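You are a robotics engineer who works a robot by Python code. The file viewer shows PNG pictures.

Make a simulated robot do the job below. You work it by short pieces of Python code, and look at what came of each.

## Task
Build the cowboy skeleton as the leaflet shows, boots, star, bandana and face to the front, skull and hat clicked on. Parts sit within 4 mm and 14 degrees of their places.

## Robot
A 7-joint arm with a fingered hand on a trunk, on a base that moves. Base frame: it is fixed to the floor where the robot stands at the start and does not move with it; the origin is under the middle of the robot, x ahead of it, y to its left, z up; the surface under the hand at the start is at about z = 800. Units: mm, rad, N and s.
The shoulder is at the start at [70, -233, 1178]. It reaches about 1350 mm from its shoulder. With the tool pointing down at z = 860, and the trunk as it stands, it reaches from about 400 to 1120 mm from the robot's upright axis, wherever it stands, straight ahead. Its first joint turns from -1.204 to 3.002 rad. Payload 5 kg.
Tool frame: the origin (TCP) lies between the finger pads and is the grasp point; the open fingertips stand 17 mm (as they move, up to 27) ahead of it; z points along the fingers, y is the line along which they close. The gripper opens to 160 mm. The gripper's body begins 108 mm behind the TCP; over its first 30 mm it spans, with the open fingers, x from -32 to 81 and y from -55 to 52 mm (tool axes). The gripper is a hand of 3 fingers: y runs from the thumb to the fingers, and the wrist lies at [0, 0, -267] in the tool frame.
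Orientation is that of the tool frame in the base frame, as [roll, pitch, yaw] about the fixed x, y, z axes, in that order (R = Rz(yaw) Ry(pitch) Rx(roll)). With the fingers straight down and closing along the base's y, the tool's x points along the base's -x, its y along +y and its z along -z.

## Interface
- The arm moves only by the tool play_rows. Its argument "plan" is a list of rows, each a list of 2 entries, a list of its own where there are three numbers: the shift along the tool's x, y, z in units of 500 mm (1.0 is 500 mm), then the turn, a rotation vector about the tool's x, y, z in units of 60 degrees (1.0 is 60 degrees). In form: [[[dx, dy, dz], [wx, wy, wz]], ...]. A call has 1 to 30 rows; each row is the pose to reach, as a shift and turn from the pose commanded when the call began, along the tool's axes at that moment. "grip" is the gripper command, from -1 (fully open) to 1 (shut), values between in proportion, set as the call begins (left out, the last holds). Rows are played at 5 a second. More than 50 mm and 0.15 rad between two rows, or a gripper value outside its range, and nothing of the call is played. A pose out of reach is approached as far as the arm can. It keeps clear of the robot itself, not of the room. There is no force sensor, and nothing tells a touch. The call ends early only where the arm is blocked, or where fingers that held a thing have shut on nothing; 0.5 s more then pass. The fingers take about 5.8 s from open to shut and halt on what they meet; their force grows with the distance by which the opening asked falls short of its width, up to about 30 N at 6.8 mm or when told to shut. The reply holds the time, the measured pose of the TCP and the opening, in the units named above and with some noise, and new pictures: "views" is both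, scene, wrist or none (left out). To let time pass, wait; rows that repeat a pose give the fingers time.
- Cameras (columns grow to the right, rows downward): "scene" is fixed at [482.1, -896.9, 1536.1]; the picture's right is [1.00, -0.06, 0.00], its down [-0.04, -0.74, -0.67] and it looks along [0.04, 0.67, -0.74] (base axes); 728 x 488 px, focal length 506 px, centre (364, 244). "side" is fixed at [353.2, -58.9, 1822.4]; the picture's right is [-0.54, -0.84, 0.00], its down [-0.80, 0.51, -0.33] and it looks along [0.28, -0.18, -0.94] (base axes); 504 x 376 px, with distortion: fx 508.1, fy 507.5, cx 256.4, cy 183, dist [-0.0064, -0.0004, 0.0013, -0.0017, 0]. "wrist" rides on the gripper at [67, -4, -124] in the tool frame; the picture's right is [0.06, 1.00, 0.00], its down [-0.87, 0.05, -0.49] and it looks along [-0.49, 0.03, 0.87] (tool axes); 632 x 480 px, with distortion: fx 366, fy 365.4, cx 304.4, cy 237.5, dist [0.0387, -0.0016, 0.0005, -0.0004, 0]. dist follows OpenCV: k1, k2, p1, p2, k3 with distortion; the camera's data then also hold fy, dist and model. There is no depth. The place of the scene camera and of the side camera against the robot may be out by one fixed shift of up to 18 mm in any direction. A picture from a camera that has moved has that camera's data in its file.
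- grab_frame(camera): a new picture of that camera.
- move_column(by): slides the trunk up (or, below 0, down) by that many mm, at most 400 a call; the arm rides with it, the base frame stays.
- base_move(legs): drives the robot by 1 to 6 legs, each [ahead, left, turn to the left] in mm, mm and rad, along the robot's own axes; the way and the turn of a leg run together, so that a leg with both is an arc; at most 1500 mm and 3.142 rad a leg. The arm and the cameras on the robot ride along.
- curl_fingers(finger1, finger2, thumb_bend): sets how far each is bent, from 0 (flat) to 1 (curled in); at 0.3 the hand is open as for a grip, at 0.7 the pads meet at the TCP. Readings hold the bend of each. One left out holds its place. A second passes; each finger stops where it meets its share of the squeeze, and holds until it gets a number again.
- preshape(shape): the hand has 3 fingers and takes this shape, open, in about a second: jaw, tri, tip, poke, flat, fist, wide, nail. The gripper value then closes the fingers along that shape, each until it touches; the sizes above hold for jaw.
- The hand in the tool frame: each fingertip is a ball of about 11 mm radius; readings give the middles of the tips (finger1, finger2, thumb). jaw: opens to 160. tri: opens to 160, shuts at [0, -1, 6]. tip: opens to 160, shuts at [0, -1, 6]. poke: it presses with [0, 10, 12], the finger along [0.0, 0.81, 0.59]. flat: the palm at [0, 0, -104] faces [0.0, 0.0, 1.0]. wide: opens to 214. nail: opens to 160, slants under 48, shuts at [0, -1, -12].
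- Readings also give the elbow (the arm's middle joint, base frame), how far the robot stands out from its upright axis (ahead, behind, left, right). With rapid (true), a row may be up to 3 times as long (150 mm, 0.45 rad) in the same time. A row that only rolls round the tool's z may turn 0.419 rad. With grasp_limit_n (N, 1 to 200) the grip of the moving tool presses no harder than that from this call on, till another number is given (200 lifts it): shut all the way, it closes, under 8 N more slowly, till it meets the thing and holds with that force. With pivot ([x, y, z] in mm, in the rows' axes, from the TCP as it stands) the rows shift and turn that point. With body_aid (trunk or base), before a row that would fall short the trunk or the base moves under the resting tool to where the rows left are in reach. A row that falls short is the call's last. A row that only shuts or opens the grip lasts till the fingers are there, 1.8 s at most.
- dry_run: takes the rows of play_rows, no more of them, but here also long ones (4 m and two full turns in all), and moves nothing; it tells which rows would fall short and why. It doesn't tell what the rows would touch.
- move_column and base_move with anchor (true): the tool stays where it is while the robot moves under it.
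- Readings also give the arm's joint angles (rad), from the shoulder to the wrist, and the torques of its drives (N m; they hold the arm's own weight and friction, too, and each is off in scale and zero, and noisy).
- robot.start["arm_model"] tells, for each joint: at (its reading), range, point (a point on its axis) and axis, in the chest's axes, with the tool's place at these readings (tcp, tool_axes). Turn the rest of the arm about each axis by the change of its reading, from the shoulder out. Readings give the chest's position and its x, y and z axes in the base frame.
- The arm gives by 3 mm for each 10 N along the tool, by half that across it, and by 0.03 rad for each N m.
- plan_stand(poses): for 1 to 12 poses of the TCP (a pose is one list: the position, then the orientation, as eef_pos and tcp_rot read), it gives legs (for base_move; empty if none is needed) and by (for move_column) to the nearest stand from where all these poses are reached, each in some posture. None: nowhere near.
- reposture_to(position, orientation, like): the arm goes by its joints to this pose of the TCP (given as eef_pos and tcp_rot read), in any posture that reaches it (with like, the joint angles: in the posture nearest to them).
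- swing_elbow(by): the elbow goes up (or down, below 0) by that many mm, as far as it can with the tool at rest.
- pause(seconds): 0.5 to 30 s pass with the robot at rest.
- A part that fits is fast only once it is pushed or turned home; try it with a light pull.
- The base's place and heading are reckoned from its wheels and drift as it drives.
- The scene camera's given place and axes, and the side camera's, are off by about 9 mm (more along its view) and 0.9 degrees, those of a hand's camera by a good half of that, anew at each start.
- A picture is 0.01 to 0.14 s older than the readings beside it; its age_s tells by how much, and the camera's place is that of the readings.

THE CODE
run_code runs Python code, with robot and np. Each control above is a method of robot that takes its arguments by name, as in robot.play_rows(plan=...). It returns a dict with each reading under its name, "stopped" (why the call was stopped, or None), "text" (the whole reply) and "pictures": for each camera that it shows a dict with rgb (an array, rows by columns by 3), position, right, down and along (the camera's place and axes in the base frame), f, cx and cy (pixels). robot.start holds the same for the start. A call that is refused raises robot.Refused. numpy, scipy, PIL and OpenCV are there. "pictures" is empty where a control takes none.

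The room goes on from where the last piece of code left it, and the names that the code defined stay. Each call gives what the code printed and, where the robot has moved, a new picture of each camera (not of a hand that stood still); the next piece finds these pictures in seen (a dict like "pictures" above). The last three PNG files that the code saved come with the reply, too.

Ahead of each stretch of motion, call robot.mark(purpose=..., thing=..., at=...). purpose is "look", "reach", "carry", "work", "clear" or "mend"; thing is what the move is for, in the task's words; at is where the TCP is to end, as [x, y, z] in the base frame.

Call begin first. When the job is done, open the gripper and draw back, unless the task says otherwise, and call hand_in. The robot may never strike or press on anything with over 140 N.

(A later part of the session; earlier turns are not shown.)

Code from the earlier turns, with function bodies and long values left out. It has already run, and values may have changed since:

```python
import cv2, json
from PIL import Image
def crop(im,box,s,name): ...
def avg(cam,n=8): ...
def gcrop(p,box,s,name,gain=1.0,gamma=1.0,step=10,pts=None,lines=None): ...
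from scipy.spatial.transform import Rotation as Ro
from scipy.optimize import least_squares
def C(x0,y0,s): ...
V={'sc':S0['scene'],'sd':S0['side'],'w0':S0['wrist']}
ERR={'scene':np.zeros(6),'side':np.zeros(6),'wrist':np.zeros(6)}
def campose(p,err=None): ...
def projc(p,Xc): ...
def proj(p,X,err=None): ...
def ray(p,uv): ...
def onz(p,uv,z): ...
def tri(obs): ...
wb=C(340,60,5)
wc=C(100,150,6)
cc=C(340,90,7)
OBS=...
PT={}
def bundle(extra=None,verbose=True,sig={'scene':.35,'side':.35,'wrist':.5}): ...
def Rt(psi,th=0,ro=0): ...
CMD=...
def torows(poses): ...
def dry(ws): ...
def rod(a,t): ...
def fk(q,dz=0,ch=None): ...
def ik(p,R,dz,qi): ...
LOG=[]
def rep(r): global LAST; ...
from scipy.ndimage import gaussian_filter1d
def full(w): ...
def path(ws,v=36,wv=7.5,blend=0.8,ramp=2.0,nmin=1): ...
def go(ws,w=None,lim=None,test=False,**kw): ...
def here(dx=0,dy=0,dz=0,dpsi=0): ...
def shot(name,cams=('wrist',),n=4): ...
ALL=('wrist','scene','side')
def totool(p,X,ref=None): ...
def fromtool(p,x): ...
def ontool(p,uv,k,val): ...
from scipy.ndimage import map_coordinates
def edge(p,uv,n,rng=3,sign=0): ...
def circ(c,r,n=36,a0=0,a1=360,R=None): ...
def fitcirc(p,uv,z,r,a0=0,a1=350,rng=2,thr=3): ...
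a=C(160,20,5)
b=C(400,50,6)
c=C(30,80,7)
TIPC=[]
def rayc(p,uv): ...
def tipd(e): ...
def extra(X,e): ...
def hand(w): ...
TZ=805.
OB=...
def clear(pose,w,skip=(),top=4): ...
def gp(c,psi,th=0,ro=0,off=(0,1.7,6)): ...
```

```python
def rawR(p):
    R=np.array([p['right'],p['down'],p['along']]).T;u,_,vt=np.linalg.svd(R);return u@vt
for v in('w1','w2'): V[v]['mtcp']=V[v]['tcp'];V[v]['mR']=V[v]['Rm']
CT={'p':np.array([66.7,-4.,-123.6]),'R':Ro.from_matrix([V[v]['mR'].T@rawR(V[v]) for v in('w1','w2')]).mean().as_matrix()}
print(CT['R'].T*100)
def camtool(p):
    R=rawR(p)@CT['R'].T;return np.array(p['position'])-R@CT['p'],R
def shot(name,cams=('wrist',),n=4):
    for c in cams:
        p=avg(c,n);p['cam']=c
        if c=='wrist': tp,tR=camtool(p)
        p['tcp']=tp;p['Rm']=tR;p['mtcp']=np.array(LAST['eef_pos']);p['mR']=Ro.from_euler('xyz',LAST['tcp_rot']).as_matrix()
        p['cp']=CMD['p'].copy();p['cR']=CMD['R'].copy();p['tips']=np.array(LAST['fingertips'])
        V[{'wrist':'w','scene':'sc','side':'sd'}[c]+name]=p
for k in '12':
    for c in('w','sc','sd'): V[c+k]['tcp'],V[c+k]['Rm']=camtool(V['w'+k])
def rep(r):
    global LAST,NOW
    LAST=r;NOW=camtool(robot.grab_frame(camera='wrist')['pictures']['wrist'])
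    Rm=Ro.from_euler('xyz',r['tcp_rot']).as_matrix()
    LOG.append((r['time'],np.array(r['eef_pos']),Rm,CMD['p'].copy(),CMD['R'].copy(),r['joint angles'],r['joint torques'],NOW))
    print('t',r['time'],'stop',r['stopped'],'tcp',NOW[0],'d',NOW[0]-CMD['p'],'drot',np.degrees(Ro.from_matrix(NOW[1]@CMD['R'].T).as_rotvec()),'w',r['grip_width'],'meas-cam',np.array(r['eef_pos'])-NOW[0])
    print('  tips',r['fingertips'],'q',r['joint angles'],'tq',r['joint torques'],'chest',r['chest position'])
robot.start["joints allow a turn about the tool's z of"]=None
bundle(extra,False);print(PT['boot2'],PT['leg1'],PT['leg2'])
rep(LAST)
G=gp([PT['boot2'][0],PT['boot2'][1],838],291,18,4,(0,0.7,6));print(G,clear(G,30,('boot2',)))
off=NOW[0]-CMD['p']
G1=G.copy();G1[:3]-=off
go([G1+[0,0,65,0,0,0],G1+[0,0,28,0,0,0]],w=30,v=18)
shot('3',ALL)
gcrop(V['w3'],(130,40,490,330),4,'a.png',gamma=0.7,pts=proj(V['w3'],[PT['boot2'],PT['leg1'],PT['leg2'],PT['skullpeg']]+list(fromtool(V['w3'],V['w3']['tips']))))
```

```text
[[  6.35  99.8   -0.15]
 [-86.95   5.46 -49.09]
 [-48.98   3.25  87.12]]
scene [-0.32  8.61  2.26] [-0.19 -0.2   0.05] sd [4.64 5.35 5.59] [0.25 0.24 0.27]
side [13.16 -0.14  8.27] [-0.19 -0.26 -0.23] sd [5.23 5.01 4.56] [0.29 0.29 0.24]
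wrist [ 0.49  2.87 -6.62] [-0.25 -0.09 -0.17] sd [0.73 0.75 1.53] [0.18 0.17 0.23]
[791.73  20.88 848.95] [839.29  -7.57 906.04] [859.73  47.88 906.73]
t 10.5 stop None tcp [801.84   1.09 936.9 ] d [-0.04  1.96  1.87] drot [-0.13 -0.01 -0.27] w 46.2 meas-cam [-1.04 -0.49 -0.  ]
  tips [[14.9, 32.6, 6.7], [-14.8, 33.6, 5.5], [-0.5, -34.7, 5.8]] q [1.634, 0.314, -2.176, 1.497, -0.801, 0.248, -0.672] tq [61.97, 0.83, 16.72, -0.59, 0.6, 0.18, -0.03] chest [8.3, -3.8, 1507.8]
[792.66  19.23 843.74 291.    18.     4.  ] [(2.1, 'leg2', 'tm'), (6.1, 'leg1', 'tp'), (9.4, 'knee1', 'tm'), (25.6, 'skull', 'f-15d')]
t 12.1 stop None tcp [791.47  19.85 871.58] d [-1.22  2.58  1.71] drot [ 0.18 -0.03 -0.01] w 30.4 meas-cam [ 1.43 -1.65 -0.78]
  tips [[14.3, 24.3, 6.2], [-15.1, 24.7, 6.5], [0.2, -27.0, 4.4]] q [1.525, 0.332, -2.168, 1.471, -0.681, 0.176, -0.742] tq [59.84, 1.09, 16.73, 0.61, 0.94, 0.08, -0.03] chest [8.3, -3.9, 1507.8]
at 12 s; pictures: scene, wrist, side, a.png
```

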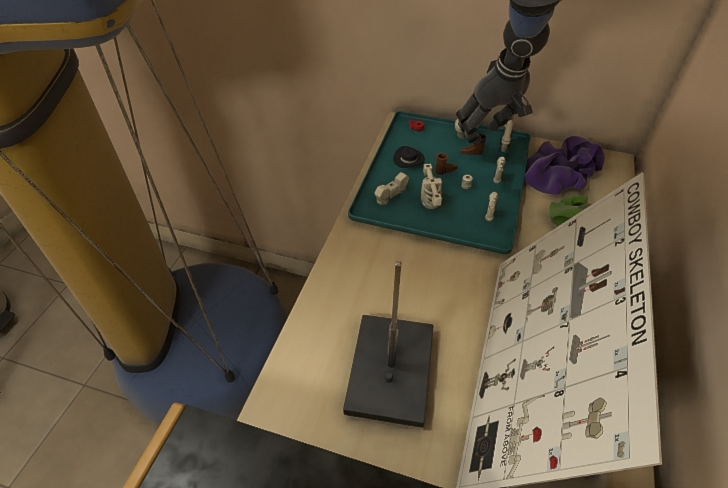

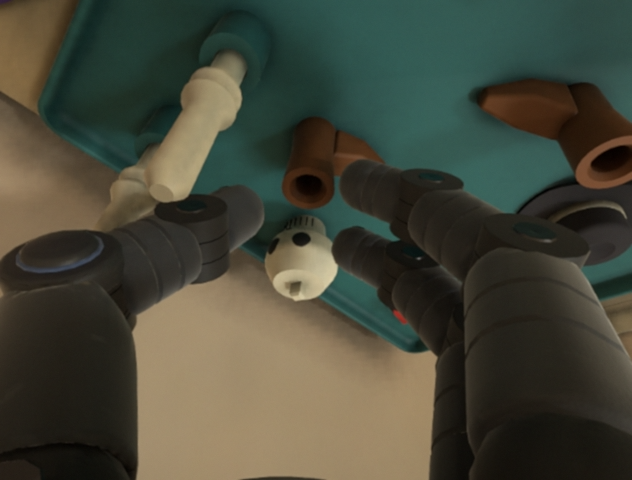

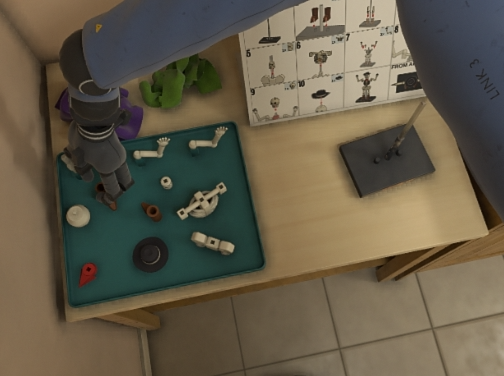

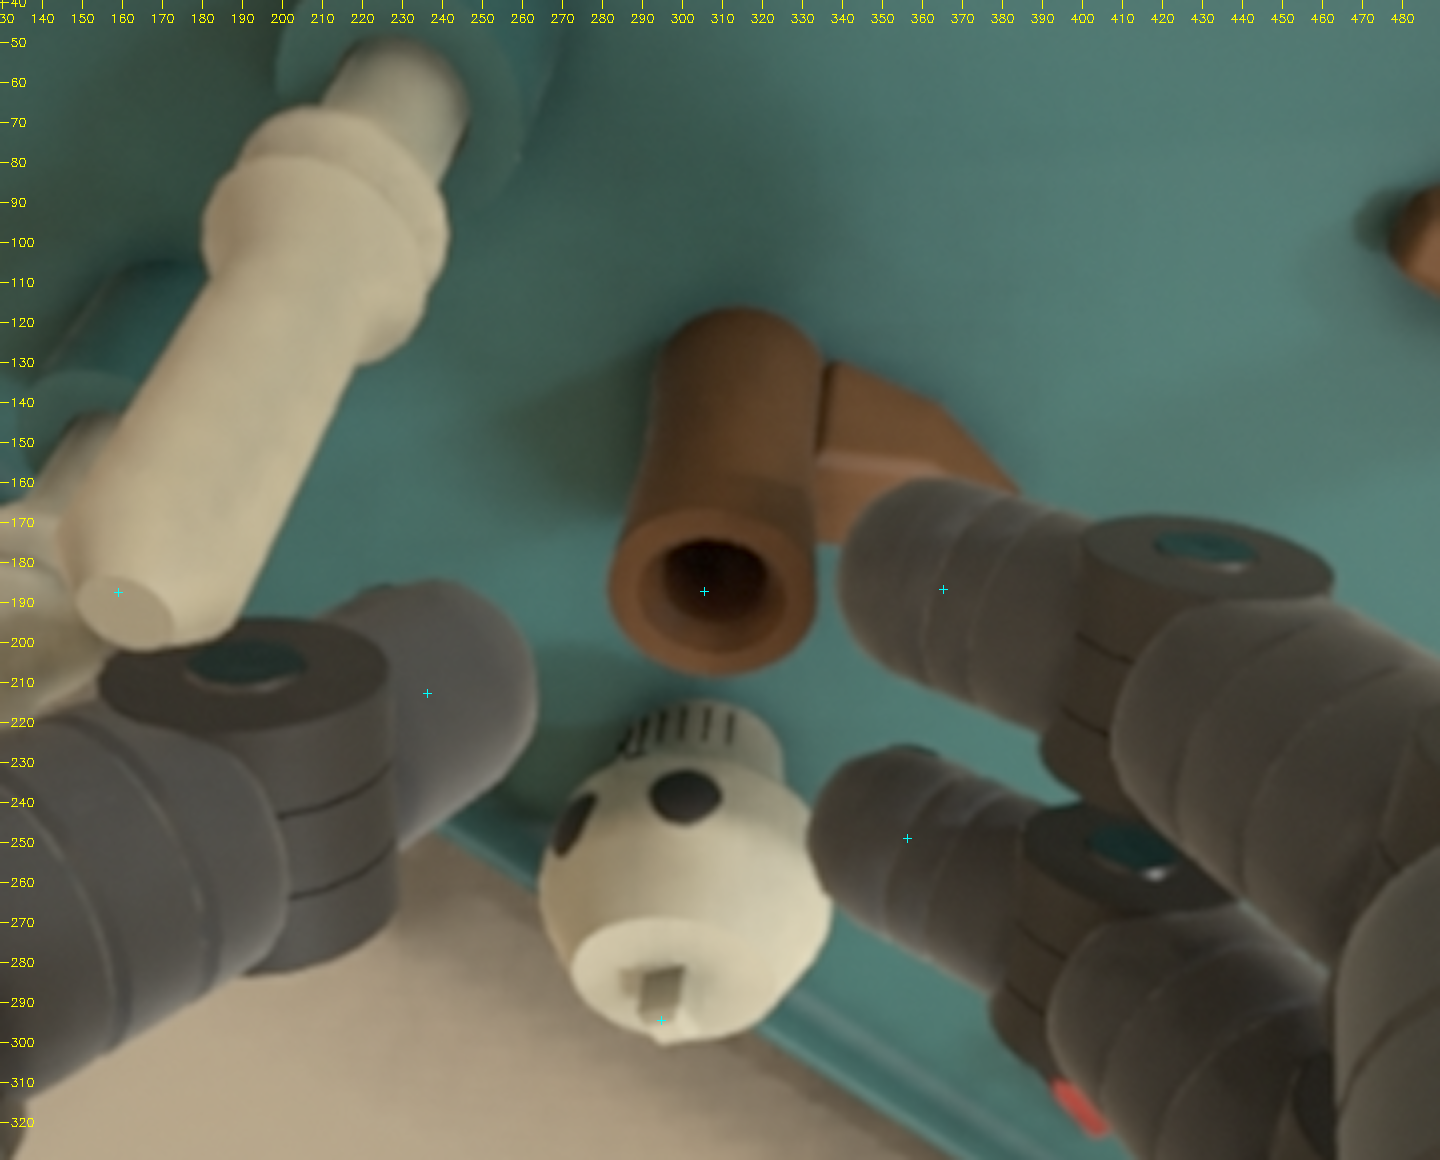

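```python
a=C(130,40,4)
OBS['boot2']['w3']=fitcirc(V['w3'],a(713,592),849,12)
OBS['leg1']['w3']=a(125,613);OBS['skullpeg']['w3']=a(672,1029)
for k,l in enumerate([[(838,580),(848,530),(880,494),(848,625),(875,658)],[(807,838),(818,790),(850,757),(820,882)],[(538,695),(527,640),(492,597),(440,578),(525,745),(495,785)]]):
    c0=proj(V['w3'],fromtool(V['w3'],V['w3']['tips'][k]))
    for q in l:
        u=np.array(a(*q));TIPC.append(('w3',k,edge(V['w3'],u,u-c0,2)[0]))
OBS['boot1']['w3']=fitcirc(V['w3'],proj(V['w3'],PT['boot1']),849,12,rng=4)
bundle(extra);print(tipd(ERR))
```

```text
circle [790.66  21.14 849.  ] r 11.9 n 36 rms 0.1
circle [692.63 -43.46 849.  ] r 12.13 n 31 rms 0.06
scene [0.68 8.48 6.57] [-0.09 -0.18  0.08] sd [4.33 5.04 4.27] [0.25 0.22 0.26]
side [12.25 -1.04 11.8 ] [-0.22 -0.29 -0.18] sd [5.07 4.93 3.3 ] [0.28 0.29 0.23]
wrist [-0.91  2.18 -5.95] [-0.48  0.17 -0.04] sd [0.53 0.57 0.99] [0.11 0.13 0.21]
ribC [ 658.89 -135.66  863.14] sd [0.67 0.55 1.54] {'w0': 0.0, 'sd': 0.1, 'sc': 0.2}
ribM [ 661.39 -181.04  863.34] sd [0.81 0.65 1.42] {'w0': 0.2, 'sd': 0.2, 'sc': 0.2}
ribP [656.08 -90.2  863.38] sd [0.54 0.51 1.42] {'w0': 0.2, 'sd': 0.2, 'sc': 0.2}
spine [742.13 -95.32 833.82] sd [0.72 0.57 1.53] {'w0': 0.2, 'sd': 0.2, 'sc': 0.0}
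boot1 [694.43 -43.32 850.19] sd [0.42 0.36 0.87] {'w0': 0.7, 'sd': 0.2, 'sc': 0.1, 'w2': 0.2, 'w3': 0.1}
boot2 [791.79  20.65 850.23] sd [0.35 0.52 0.87] {'w0': 0.6, 'sc': 0.4, 'w2': 0.4, 'sd': 0.4, 'w3': 0.7}
band [667.1  119.02 822.  ] sd [0.7  0.99 1.75] {'w0': 0.1, 'sd': 0.0, 'sc': 0.2}
bandtip [648.09 153.07 810.78] sd [0.79 1.15 1.83] {'w0': 0.2, 'sd': 0.3, 'sc': 0.1}
skullpeg [768.65  85.72 861.97] sd [0.5  0.58 0.88] {'w0': 0.7, 'sd': 0.6, 'w2': 0.9, 'sc': 0.5, 'w3': 1.4}
pelv [ 580.79 -112.01  835.69] sd [0.87 0.97 1.79] {'sd': 0.2, 'sc': 0.3}
toe1 [735.58 -31.67 811.32] sd [0.65 0.64 1.61] {'w0': 0.4, 'sd': 0.3, 'sc': 0.1}
toe2 [750.75  21.1  812.55] sd [0.7  0.75 1.67] {'w0': 0.4, 'sd': 0.3, 'sc': 0.2}
armA [ 773.02 -180.72  861.96] sd [0.98 0.71 1.49] {'w0': 0.4, 'sd': 0.7, 'sc': 0.1}
leg2 [859.7   47.5  908.27] sd [1.02 0.98 1.43] {'w0': 0.2, 'sd': 0.1, 'sc': 0.1}
rodtop [ 542.92 -515.25 1065.54] sd [2.24 2.01 2.69] {'sd': 0.0, 'sc': 0.0}
pl_pp [ 618.72 -446.9   821.79] sd [1.98 1.68 2.47] {'sd': 0.4, 'sc': 0.3}
pl_mp [ 504.07 -419.97  821.69] sd [1.92 1.76 2.48] {'sd': 0.3, 'sc': 0.3}
pl_mm [ 467.99 -582.04  821.78] sd [2.57 2.36 2.49] {'sd': 0.3, 'sc': 0.2}
pegM [ 537.88 -539.07  834.33] sd [2.33 2.09 2.71] {'sd': 0.1, 'sc': 0.1}
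leg1 [839.01  -8.09 907.82] sd [0.48 0.66 0.84] {'w2': 1.6, 'w0': 0.4, 'w3': 0.7}
armB [813.27 -74.33 862.54] sd [0.86 0.7  1.47] {'w0': 0.2, 'sd': 0.2, 'sc': 0.1}
[11.4  11.33 11.22 10.75 11.14 10.75 12.38 12.32 11.91 10.98 11.98 11.01 10.41 10.83 11.16 11.88 10.47 10.87 11.33 11.61 11.49 10.77 10.13 11.79 11.37 10.97
 11.49 10.57 10.92 11.06 11.67 10.67 11.  ]
at 12 s; pictures: none, as the robot has not moved
```

```python
def cor(G):
    G=full(G).copy();G[:3]-=NOW[0]-CMD['p'];return G
def grip(w,lim=None,n=1):
    a={'grip':float(1-w/80)}
    if lim is not None:a['grasp_limit_n']=lim
    r=robot.play_rows(plan=[[[0,0,0],[0,0,0]]]*n,**a)
    ex=[k for k in r if k not in robot.start]
    if ex or r['stopped']:print('!!',r['text'])
    rep(r);return r
G=gp([791.3,20.8,839],291,18,4,(0,0.7,6))
go([cor(G)],v=10)
grip(0,10)
shot('4',ALL)
gcrop(V['w4'],(130,40,490,330),4,'a.png',gamma=0.7,pts=proj(V['w4'],[PT['boot2'],PT['leg1'],PT['leg2'],PT['skullpeg']]+list(fromtool(V['w4'],V['w4']['tips']))))
```

```text
t 13.4 stop None tcp [793.85  19.06 844.26] d [0.4  2.48 1.23] drot [ 0.16  0.02 -0.1 ] w 30.4 meas-cam [-1.15 -0.66 -1.86]
  tips [[14.3, 24.3, 6.2], [-15.1, 24.7, 6.5], [0.2, -27.0, 4.4]] q [1.489, 0.318, -2.175, 1.431, -0.663, 0.173, -0.763] tq [61.03, 1.44, 16.77, 1.39, 0.87, 0.1, -0.05] chest [8.4, -3.9, 1507.8]
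t 14.9 stop None tcp [793.86  19.18 844.54] d [0.41 2.6  1.51] drot [ 0.16 -0.02 -0.13] w 14.7 meas-cam [-1.16 -0.68 -1.94]
  tips [[14.9, 18.7, 5.6], [-14.9, 17.5, 5.9], [0.6, -15.5, 3.7]] q [1.491, 0.318, -2.175, 1.431, -0.663, 0.173, -0.763] tq [60.36, 0.73, 16.33, 1.47, 0.71, 0.21, -0.08] chest [8.3, -4.0, 1507.8]
at 15 s; pictures: scene, wrist, side, a.png
```

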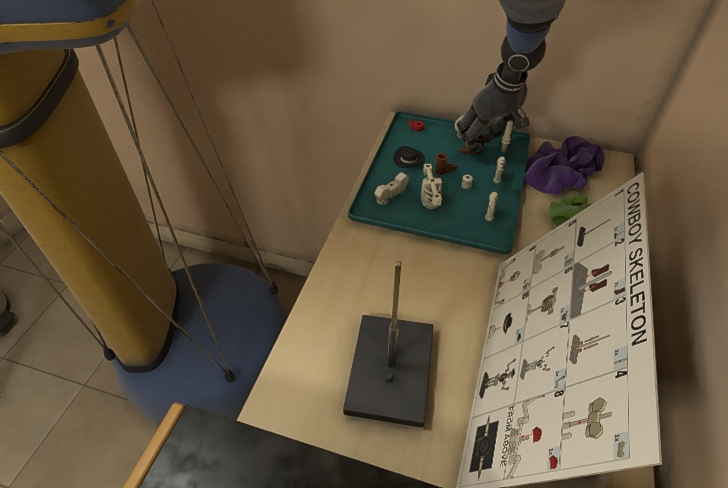

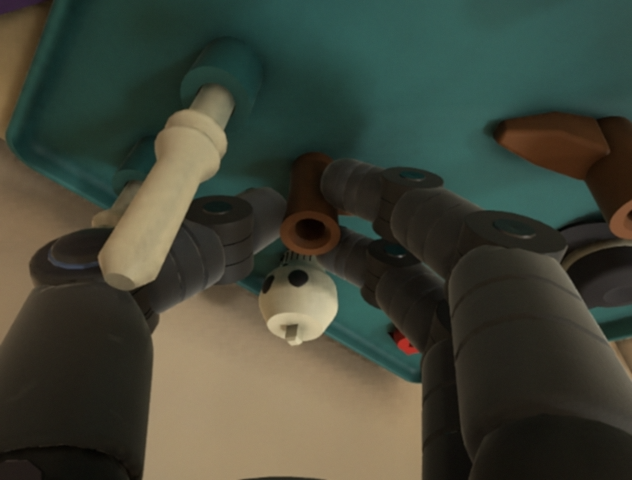

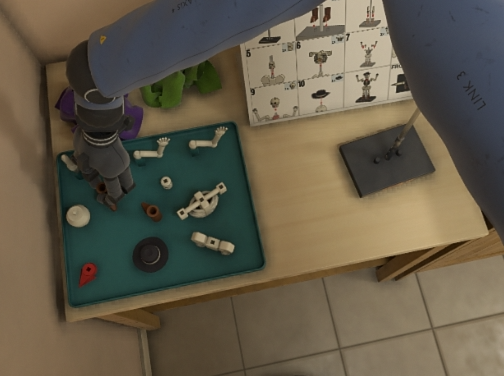

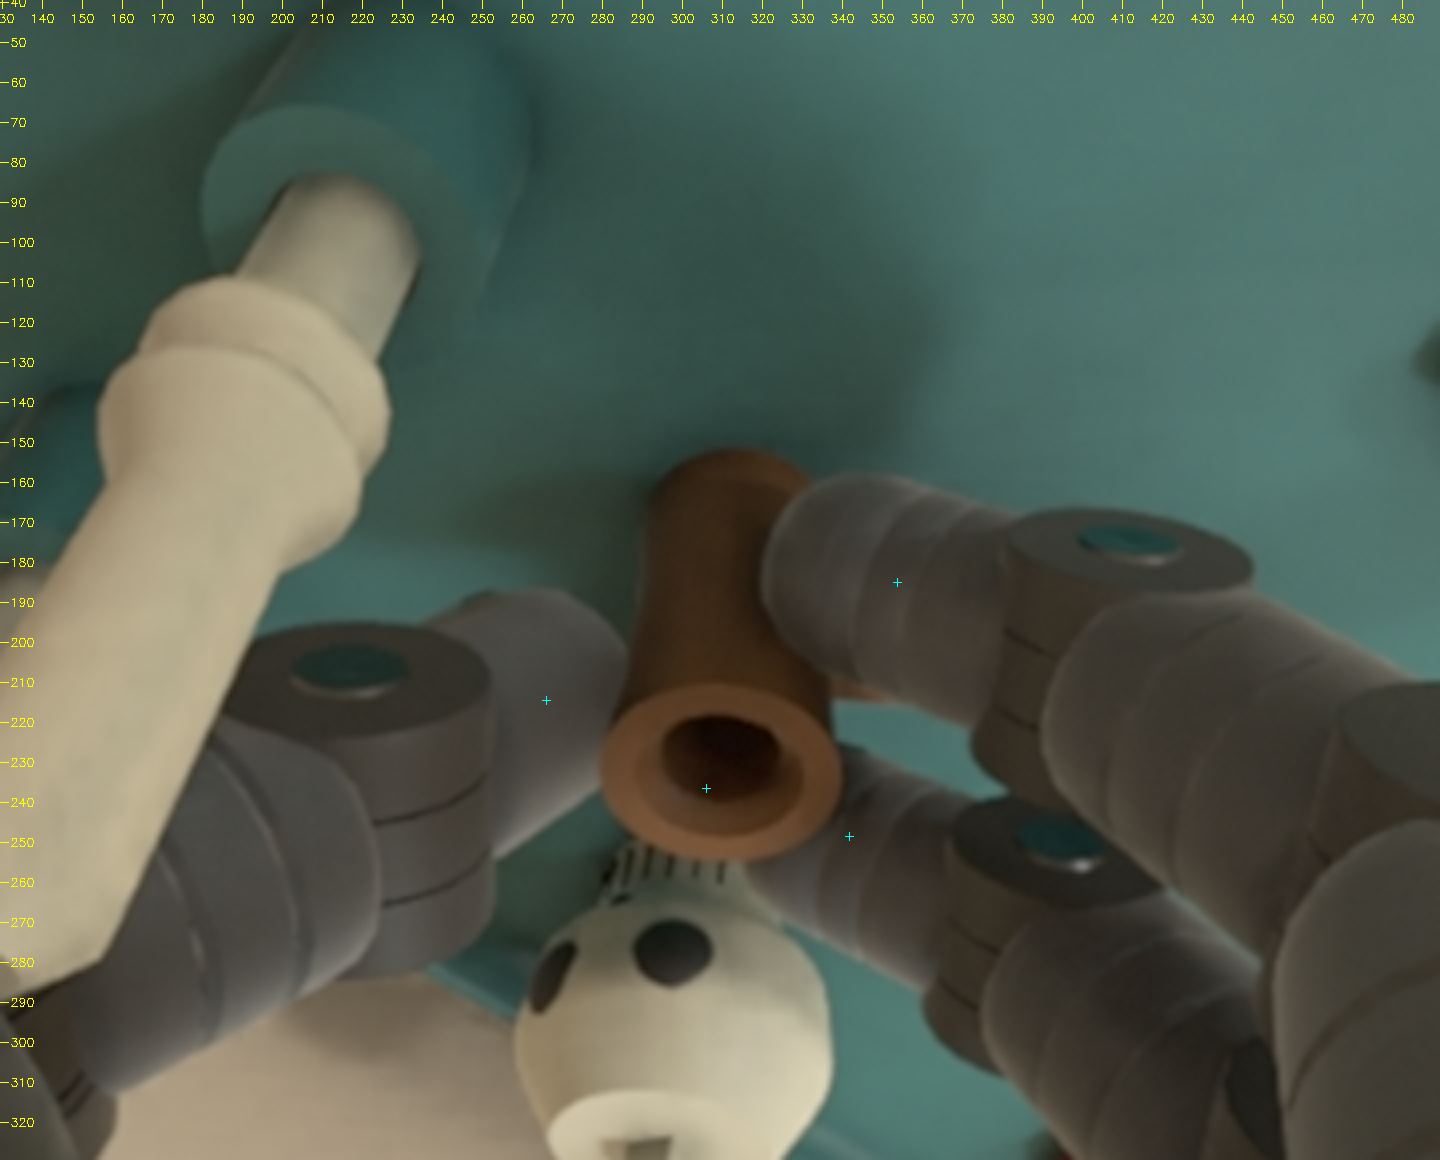

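```python
def plane(p,u1,u2):
    o,d1=ray(p,u1);_,d2=ray(p,u2);n=np.cross(d1,d2);return o,n/np.linalg.norm(n)
o,n=plane(V['sc1'],(180,404),(455,487))
for uv in((457,20),(500,118)):
    o2,d=ray(V['sd1'],uv);print('counter',o2+d*((o-o2)@n)/(d@n))
print('leaflet top',tri({'sc1':(642,173),'sd1':(235,-2)}))
OB['rod']=([543,-515,820],[543,-515,1063],4.5);OB['post']=([543,-515,820],[543,-515,922],6.5);del OB['boot2']
H=gp([537,-545,885],278,18,4)
ws=[here(dz=135),(480,-380,975,284,18,4),(425,-540,945,280,18,4),(510,-595,915,278,18,4),H]
pts=go(ws,test=True,v=[20,40,40,30,20],blend=1.3)
for p in pts: print(p,clear(p,16,top=2))
gcrop(V['sd1'],(380,0,504,280),4,'a.png',gamma=0.6)
```

```text
counter [ 686.63 -765.97  941.87]
counter [ 470.16 -690.04  944.41]
leaflet top [ 898.91 -366.82 1058.84]
33 rows: every row is in reach
[793.45  16.58 847.91 291.    18.     4.  ] [(4.5, 'leg1', 'tp'), (6.4, 'leg2', 'tm')]
[793.45  16.58 862.55 291.    18.     4.  ] [(5.8, 'leg1', 'tm'), (10.0, 'leg2', 'tm')]
[793.45  16.58 882.07 291.    18.     4.  ] [(10.0, 'leg1', 'tm'), (17.4, 'leg2', 'tm')]
[793.45  16.58 901.59 291.    18.     4.  ] [(17.5, 'leg1', 'td'), (26.7, 'leg2', 'tm')]
[793.45  16.58 921.11 291.    18.     4.  ] [(27.0, 'leg1', 'td'), (36.1, 'leg2', 'td')]
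[793.4   16.52 940.59 291.    18.     4.  ] [(37.6, 'leg1', 'td'), (45.8, 'leg2', 'td')]
[792.24  15.05 959.17 290.97  18.     4.  ] [(50.7, 'leg1', 'td'), (59.0, 'leg2', 'td')]
[784.67   5.47 972.51 290.8   18.     4.  ] [(61.5, 'leg1', 'td'), (76.3, 'leg2', 'td')]
[766.42 -17.62 977.14 290.4   18.     4.  ] [(72.2, 'leg1', 'td'), (96.0, 'knee1', 'td')]
[742.96 -47.3  977.52 289.87  18.     4.  ] [(92.7, 'leg1', 'td'), (107.2, 'boot1', 'f15d')]
[718.78 -77.9  977.31 289.33  18.     4.  ] [(100.7, 'rib', 'f15d'), (110.7, 'boot1', 'f15d')]
[ 694.57 -108.53  977.07  288.79   18.      4.  ] [(92.2, 'rib', 'f15d'), (120.0, 'boot1', 'td')]
[ 670.36 -139.16  976.84  288.25   18.      4.  ] [(89.3, 'rib', 'f15d'), (133.4, 'boot1', 'td')]
[ 646.15 -169.79  976.61  287.71   18.      4.  ] [(92.5, 'rib', 'f15d'), (154.6, 'boot1', 'td')]
[ 621.94 -200.42  976.37  287.17   18.      4.  ] [(98.2, 'rib', 'td'), (181.1, 'boot1', 'td')]
[ 597.73 -231.04  976.14  286.63   18.      4.  ] [(110.6, 'rib', 'td'), (173.0, 'rod', 'cam')]
[ 573.52 -261.67  975.9   286.09   18.      4.  ] [(132.2, 'rib', 'td'), (134.9, 'rod', 'cam')]
[ 549.31 -292.3   975.67  285.55   18.      4.  ] [(98.1, 'rod', 'cam'), (159.7, 'rib', 'td')]
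[ 525.13 -322.95  975.42  285.01   18.      4.  ] [(63.9, 'rod', 'cam'), (156.0, 'post', 'cam')]
[ 501.56 -353.89  974.83  284.45   18.      4.  ] [(36.7, 'rod', 'cam'), (143.2, 'post', 'f15d')]
[ 481.27 -386.44  972.39  283.78   18.      4.  ] [(25.6, 'rod', 'cam'), (123.8, 'post', 'f15d')]
[ 466.12 -421.49  967.07  282.96   18.      4.  ] [(37.8, 'rod', 'cam'), (102.2, 'post', 'td')]
[ 453.32 -457.68  960.43  282.06   18.      4.  ] [(35.4, 'rod', 'palm'), (79.7, 'post', 'td')]
[ 441.49 -493.64  953.59  281.16   18.      4.  ] [(25.4, 'rod', 'tm'), (68.4, 'post', 'tm')]
[ 435.66 -526.1   946.49  280.31   18.      4.  ] [(32.7, 'rod', 'tm'), (67.3, 'post', 'tm')]
[ 445.13 -549.6   938.76  279.62   18.      4.  ] [(38.5, 'rod', 'tm'), (62.8, 'post', 'tm')]
[ 466.03 -566.31  930.55  279.04   18.      4.  ] [(42.6, 'rod', 'tm'), (54.2, 'post', 'td')]
[ 488.68 -580.01  922.27  278.51   18.      4.  ] [(51.3, 'post', 'td'), (51.4, 'rod', 'tm')]
[ 507.45 -585.08  914.15  278.14   18.      4.  ] [(50.3, 'post', 'td'), (52.3, 'rod', 'td')]
[ 519.89 -576.69  906.28  278.02   18.      4.  ] [(40.1, 'post', 'td'), (42.1, 'rod', 'td')]
[ 529.4  -562.1   898.54  278.     18.      4.  ] [(25.8, 'post', 'td'), (27.8, 'rod', 'td')]
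[ 536.25 -550.55  892.74  278.     18.      4.  ] [(16.4, 'post', 'td'), (18.4, 'rod', 'td')]
[ 538.53 -546.69  890.81  278.     18.      4.  ] [(12.5, 'post', 'f-15d'), (14.5, 'rod', 'f-15d')]
at 15 s; pictures: scene, wrist, side, a.png
```

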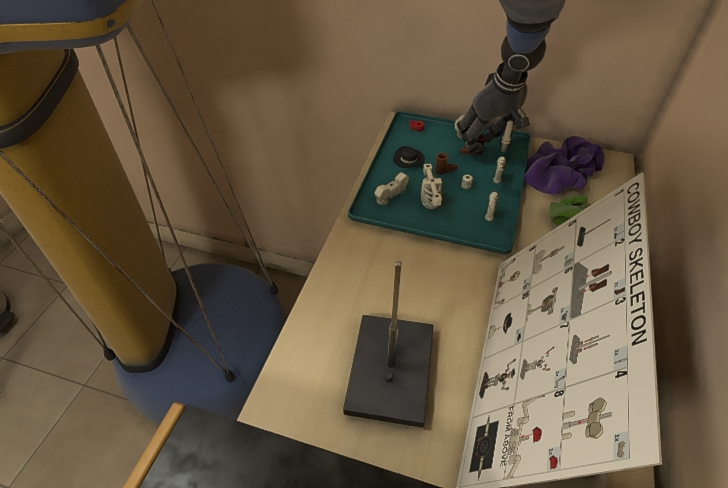

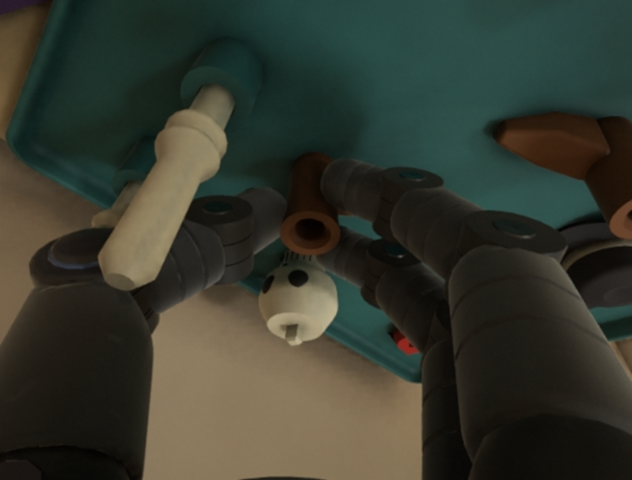

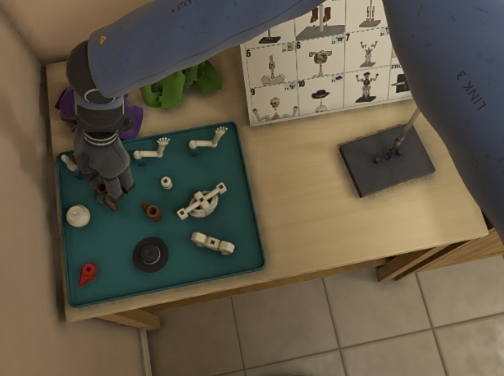

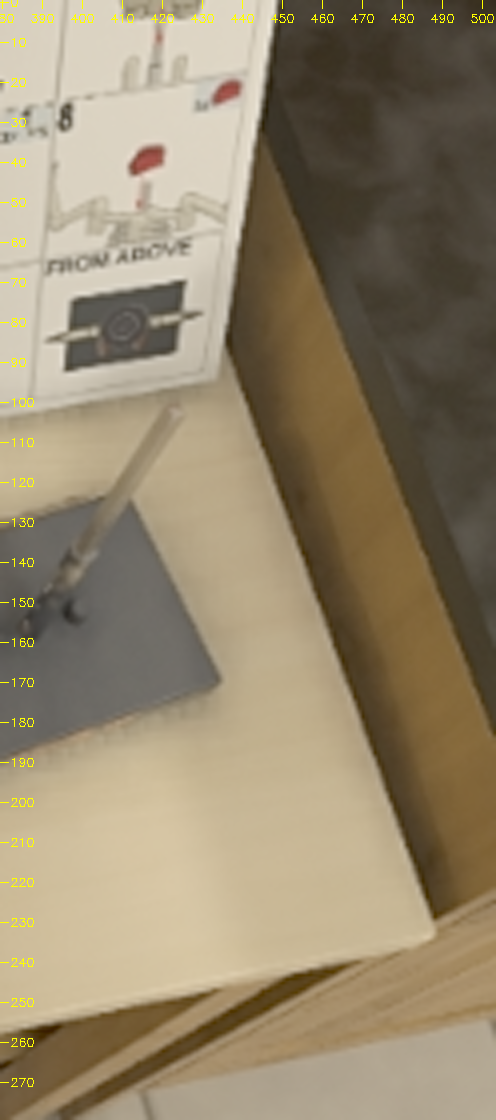

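```python
robot.mark(purpose='carry',thing='boot',at=[539,-541,861])
ws=[here(dz=130),(465,-375,975,284,18,4),(415,-545,945,280,18,4),(515,-590,912,278,18,4)]
print(len(path(ws,v=[23,41,41,30],blend=1.3)))
go(ws,v=[23,41,41,30],blend=1.3)
shot('5',ALL)
gcrop(V['w5'],(0,0,632,480),2,'a.png',gamma=0.6,step=20,pts=proj(V['w5'],[PT[k] for k in('pl_pp','pl_mp','pl_mm','pegM')]))
gcrop(V['sc5'],(320,240,470,440),6,'b.png',gamma=0.6)
```

```text
29
!! time: 19.2
eef_pos: [471.3, -375.7, 974.6]
tcp_rot: [-3.066, 0.315, -1.325]
grip_width: 0.3
shape: jaw
bend: [0.69, 0.69, 0.7]
fingertips: [[15.5, 12.2, 6.3], [-14.5, 10.6, 7.1], [-0.8, -9.6, 5.3]]
joint angles: [1.618, 1.363, -2.133, 2.236, -0.918, -0.077, -1.042]
joint torques: [25.55, -2.39, 15.23, 6.02, 0.78, 0.18, -0.07]
elbow: [219.2, -775.7, 1498.9]
joints allow a turn about the tool's z of: [4.014, -1.92]
trunk travel left (down, up): [-900.0, 40.0]
robot x, y, heading: [-1.3, -0.1, 0.005]
stands out: [547.0, 280.0, 280.0, 876.0]
chest position: [1.4, -9.8, 1510.9]
chest axes: [[1.0, 0.0009, -0.0012], [-0.0009, 1.0, 0.0064], [0.0012, -0.0064, 1.0]]
stopped in row 20: the held thing left the tool; the commanded pose is now the measured one
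t 19.2 stop stopped in row 20: the held thing left the tool; the commanded pose is now the measured one tcp [ 471.22 -374.48  973.56] d [-43.78 215.52  61.56] drot [ 0.03 -0.31  5.95] w 0.3 meas-cam [ 0.08 -1.22  1.04]
  tips [[15.5, 12.2, 6.3], [-14.5, 10.6, 7.1], [-0.8, -9.6, 5.3]] q [1.618, 1.363, -2.133, 2.236, -0.918, -0.077, -1.042] tq [25.55, -2.39, 15.23, 6.02, 0.78, 0.18, -0.07] chest [1.4, -9.8, 1510.9]
at 19 s; pictures: scene, wrist, side, a.png, b.png
```

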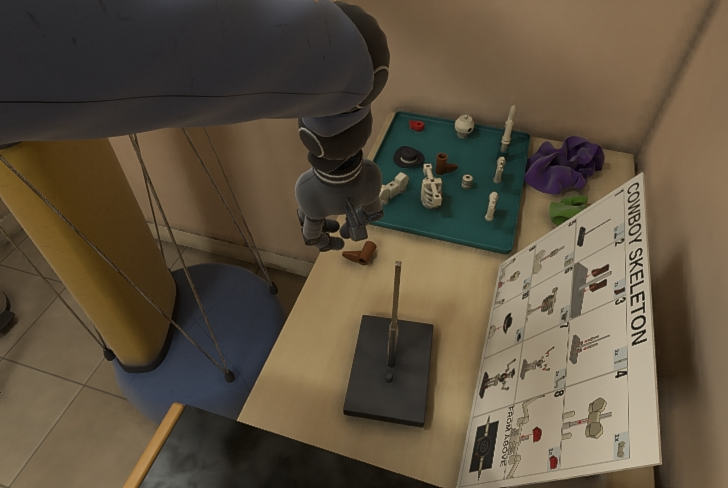

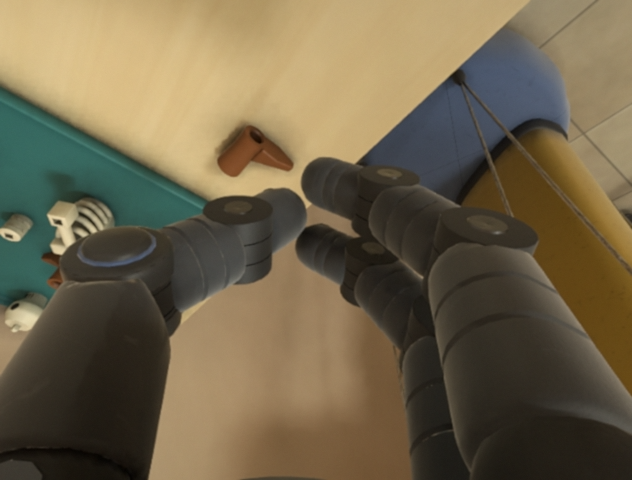

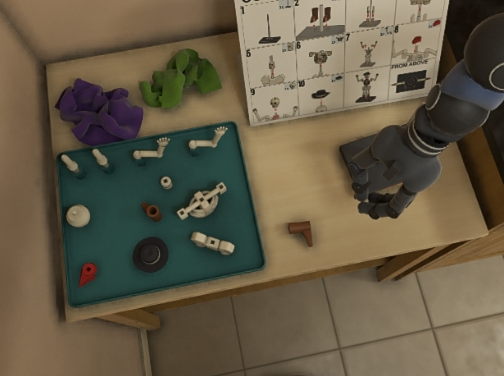

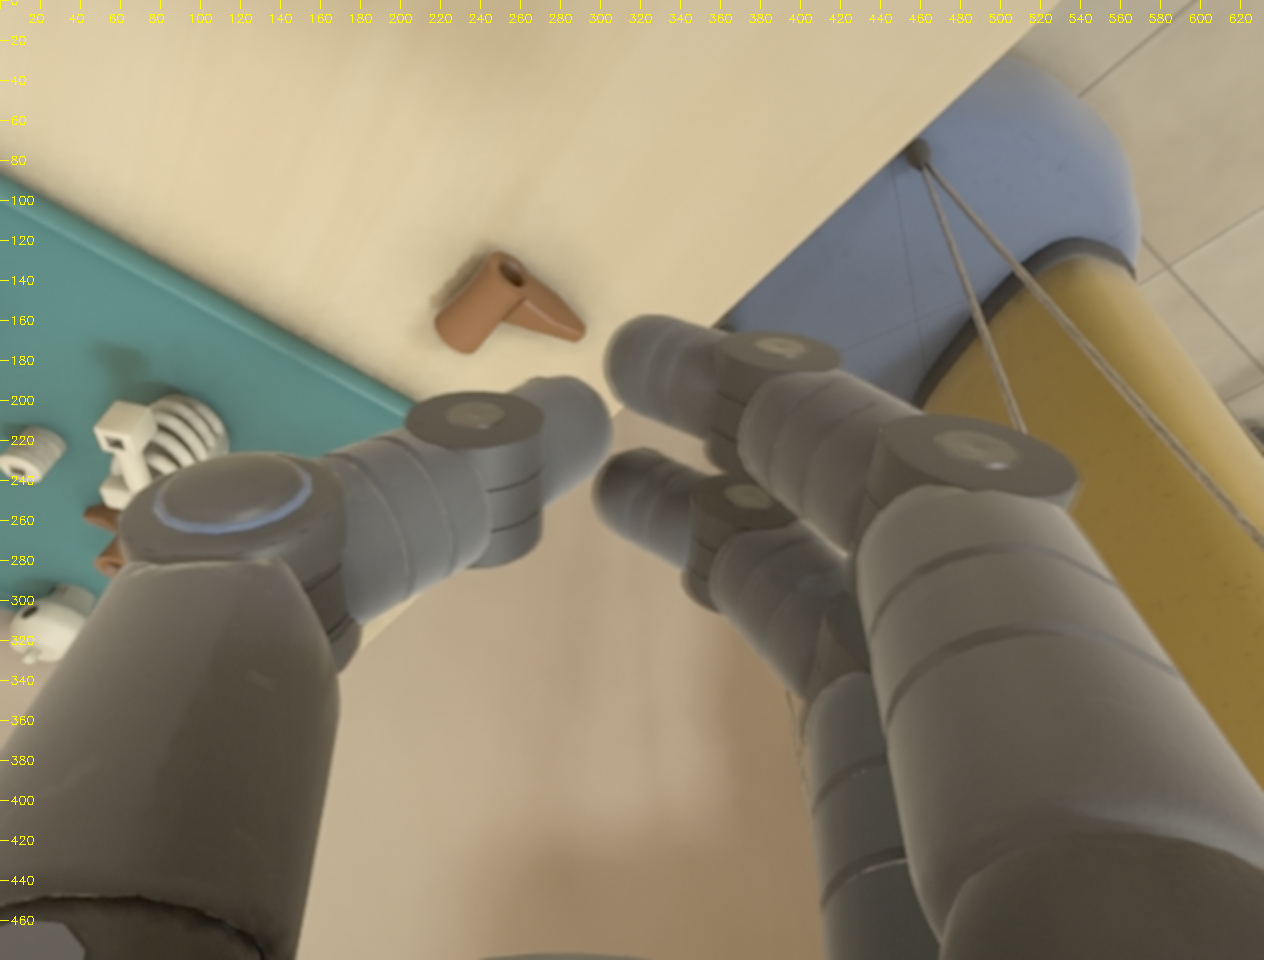

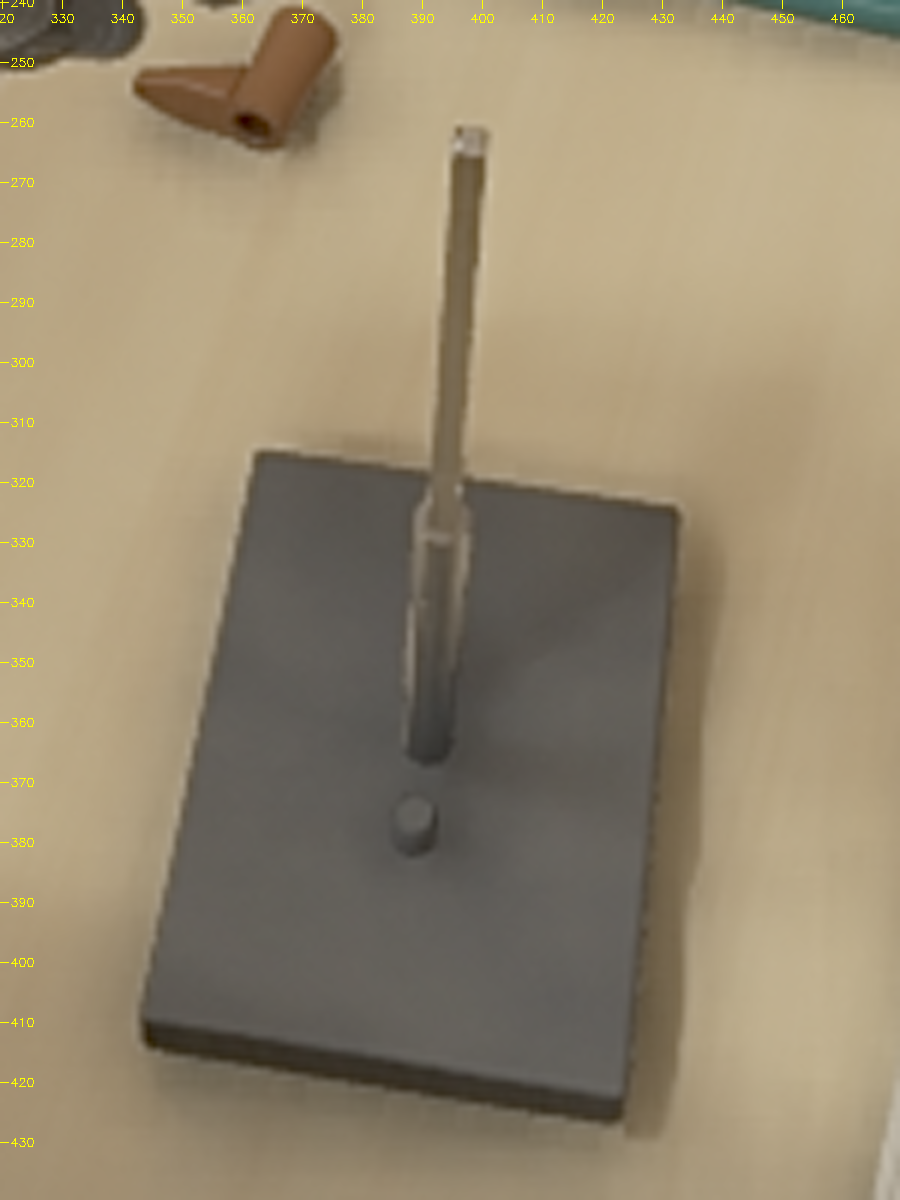

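```python
def angles(R,psi_hint):
    s=least_squares(lambda a:Ro.from_matrix(Rt(*a).T@R).as_rotvec(),psi_hint);return s.x
def resync(hint=None):
    CMD['p']=NOW[0].copy();CMD['R']=NOW[1].copy();CMD['a']=angles(NOW[1],CMD['a'] if hint is None else hint);print('resync',CMD['p'],CMD['a'])
resync()
gcrop(V['w5'],(200,110,310,195),10,'a.png',gamma=0.9)
A=gcrop(V['sc5'],(335,230,390,275),16,None,gamma=0.8);B=gcrop(V['sd5'],(275,212,330,257),16,None,gamma=0.8)
Image.fromarray(np.hstack([A,B])).save('b.png')
d=np.abs(V['sd5']['f32']-V['sd1']['f32']).sum(2);d2=np.abs(V['sc5']['f32']-V['sc1']['f32']).sum(2)
Image.fromarray(cv2.resize(np.hstack([d[110:310,50:280],d2[80:280,340:540]]).clip(0,255).astype(np.uint8),None,fx=3,fy=3)).save('c.png')
```

```text
resync [ 471.22 -374.48  973.56] [284.05  17.97   4.33]
at 19 s; pictures: a.png, b.png, c.png
```

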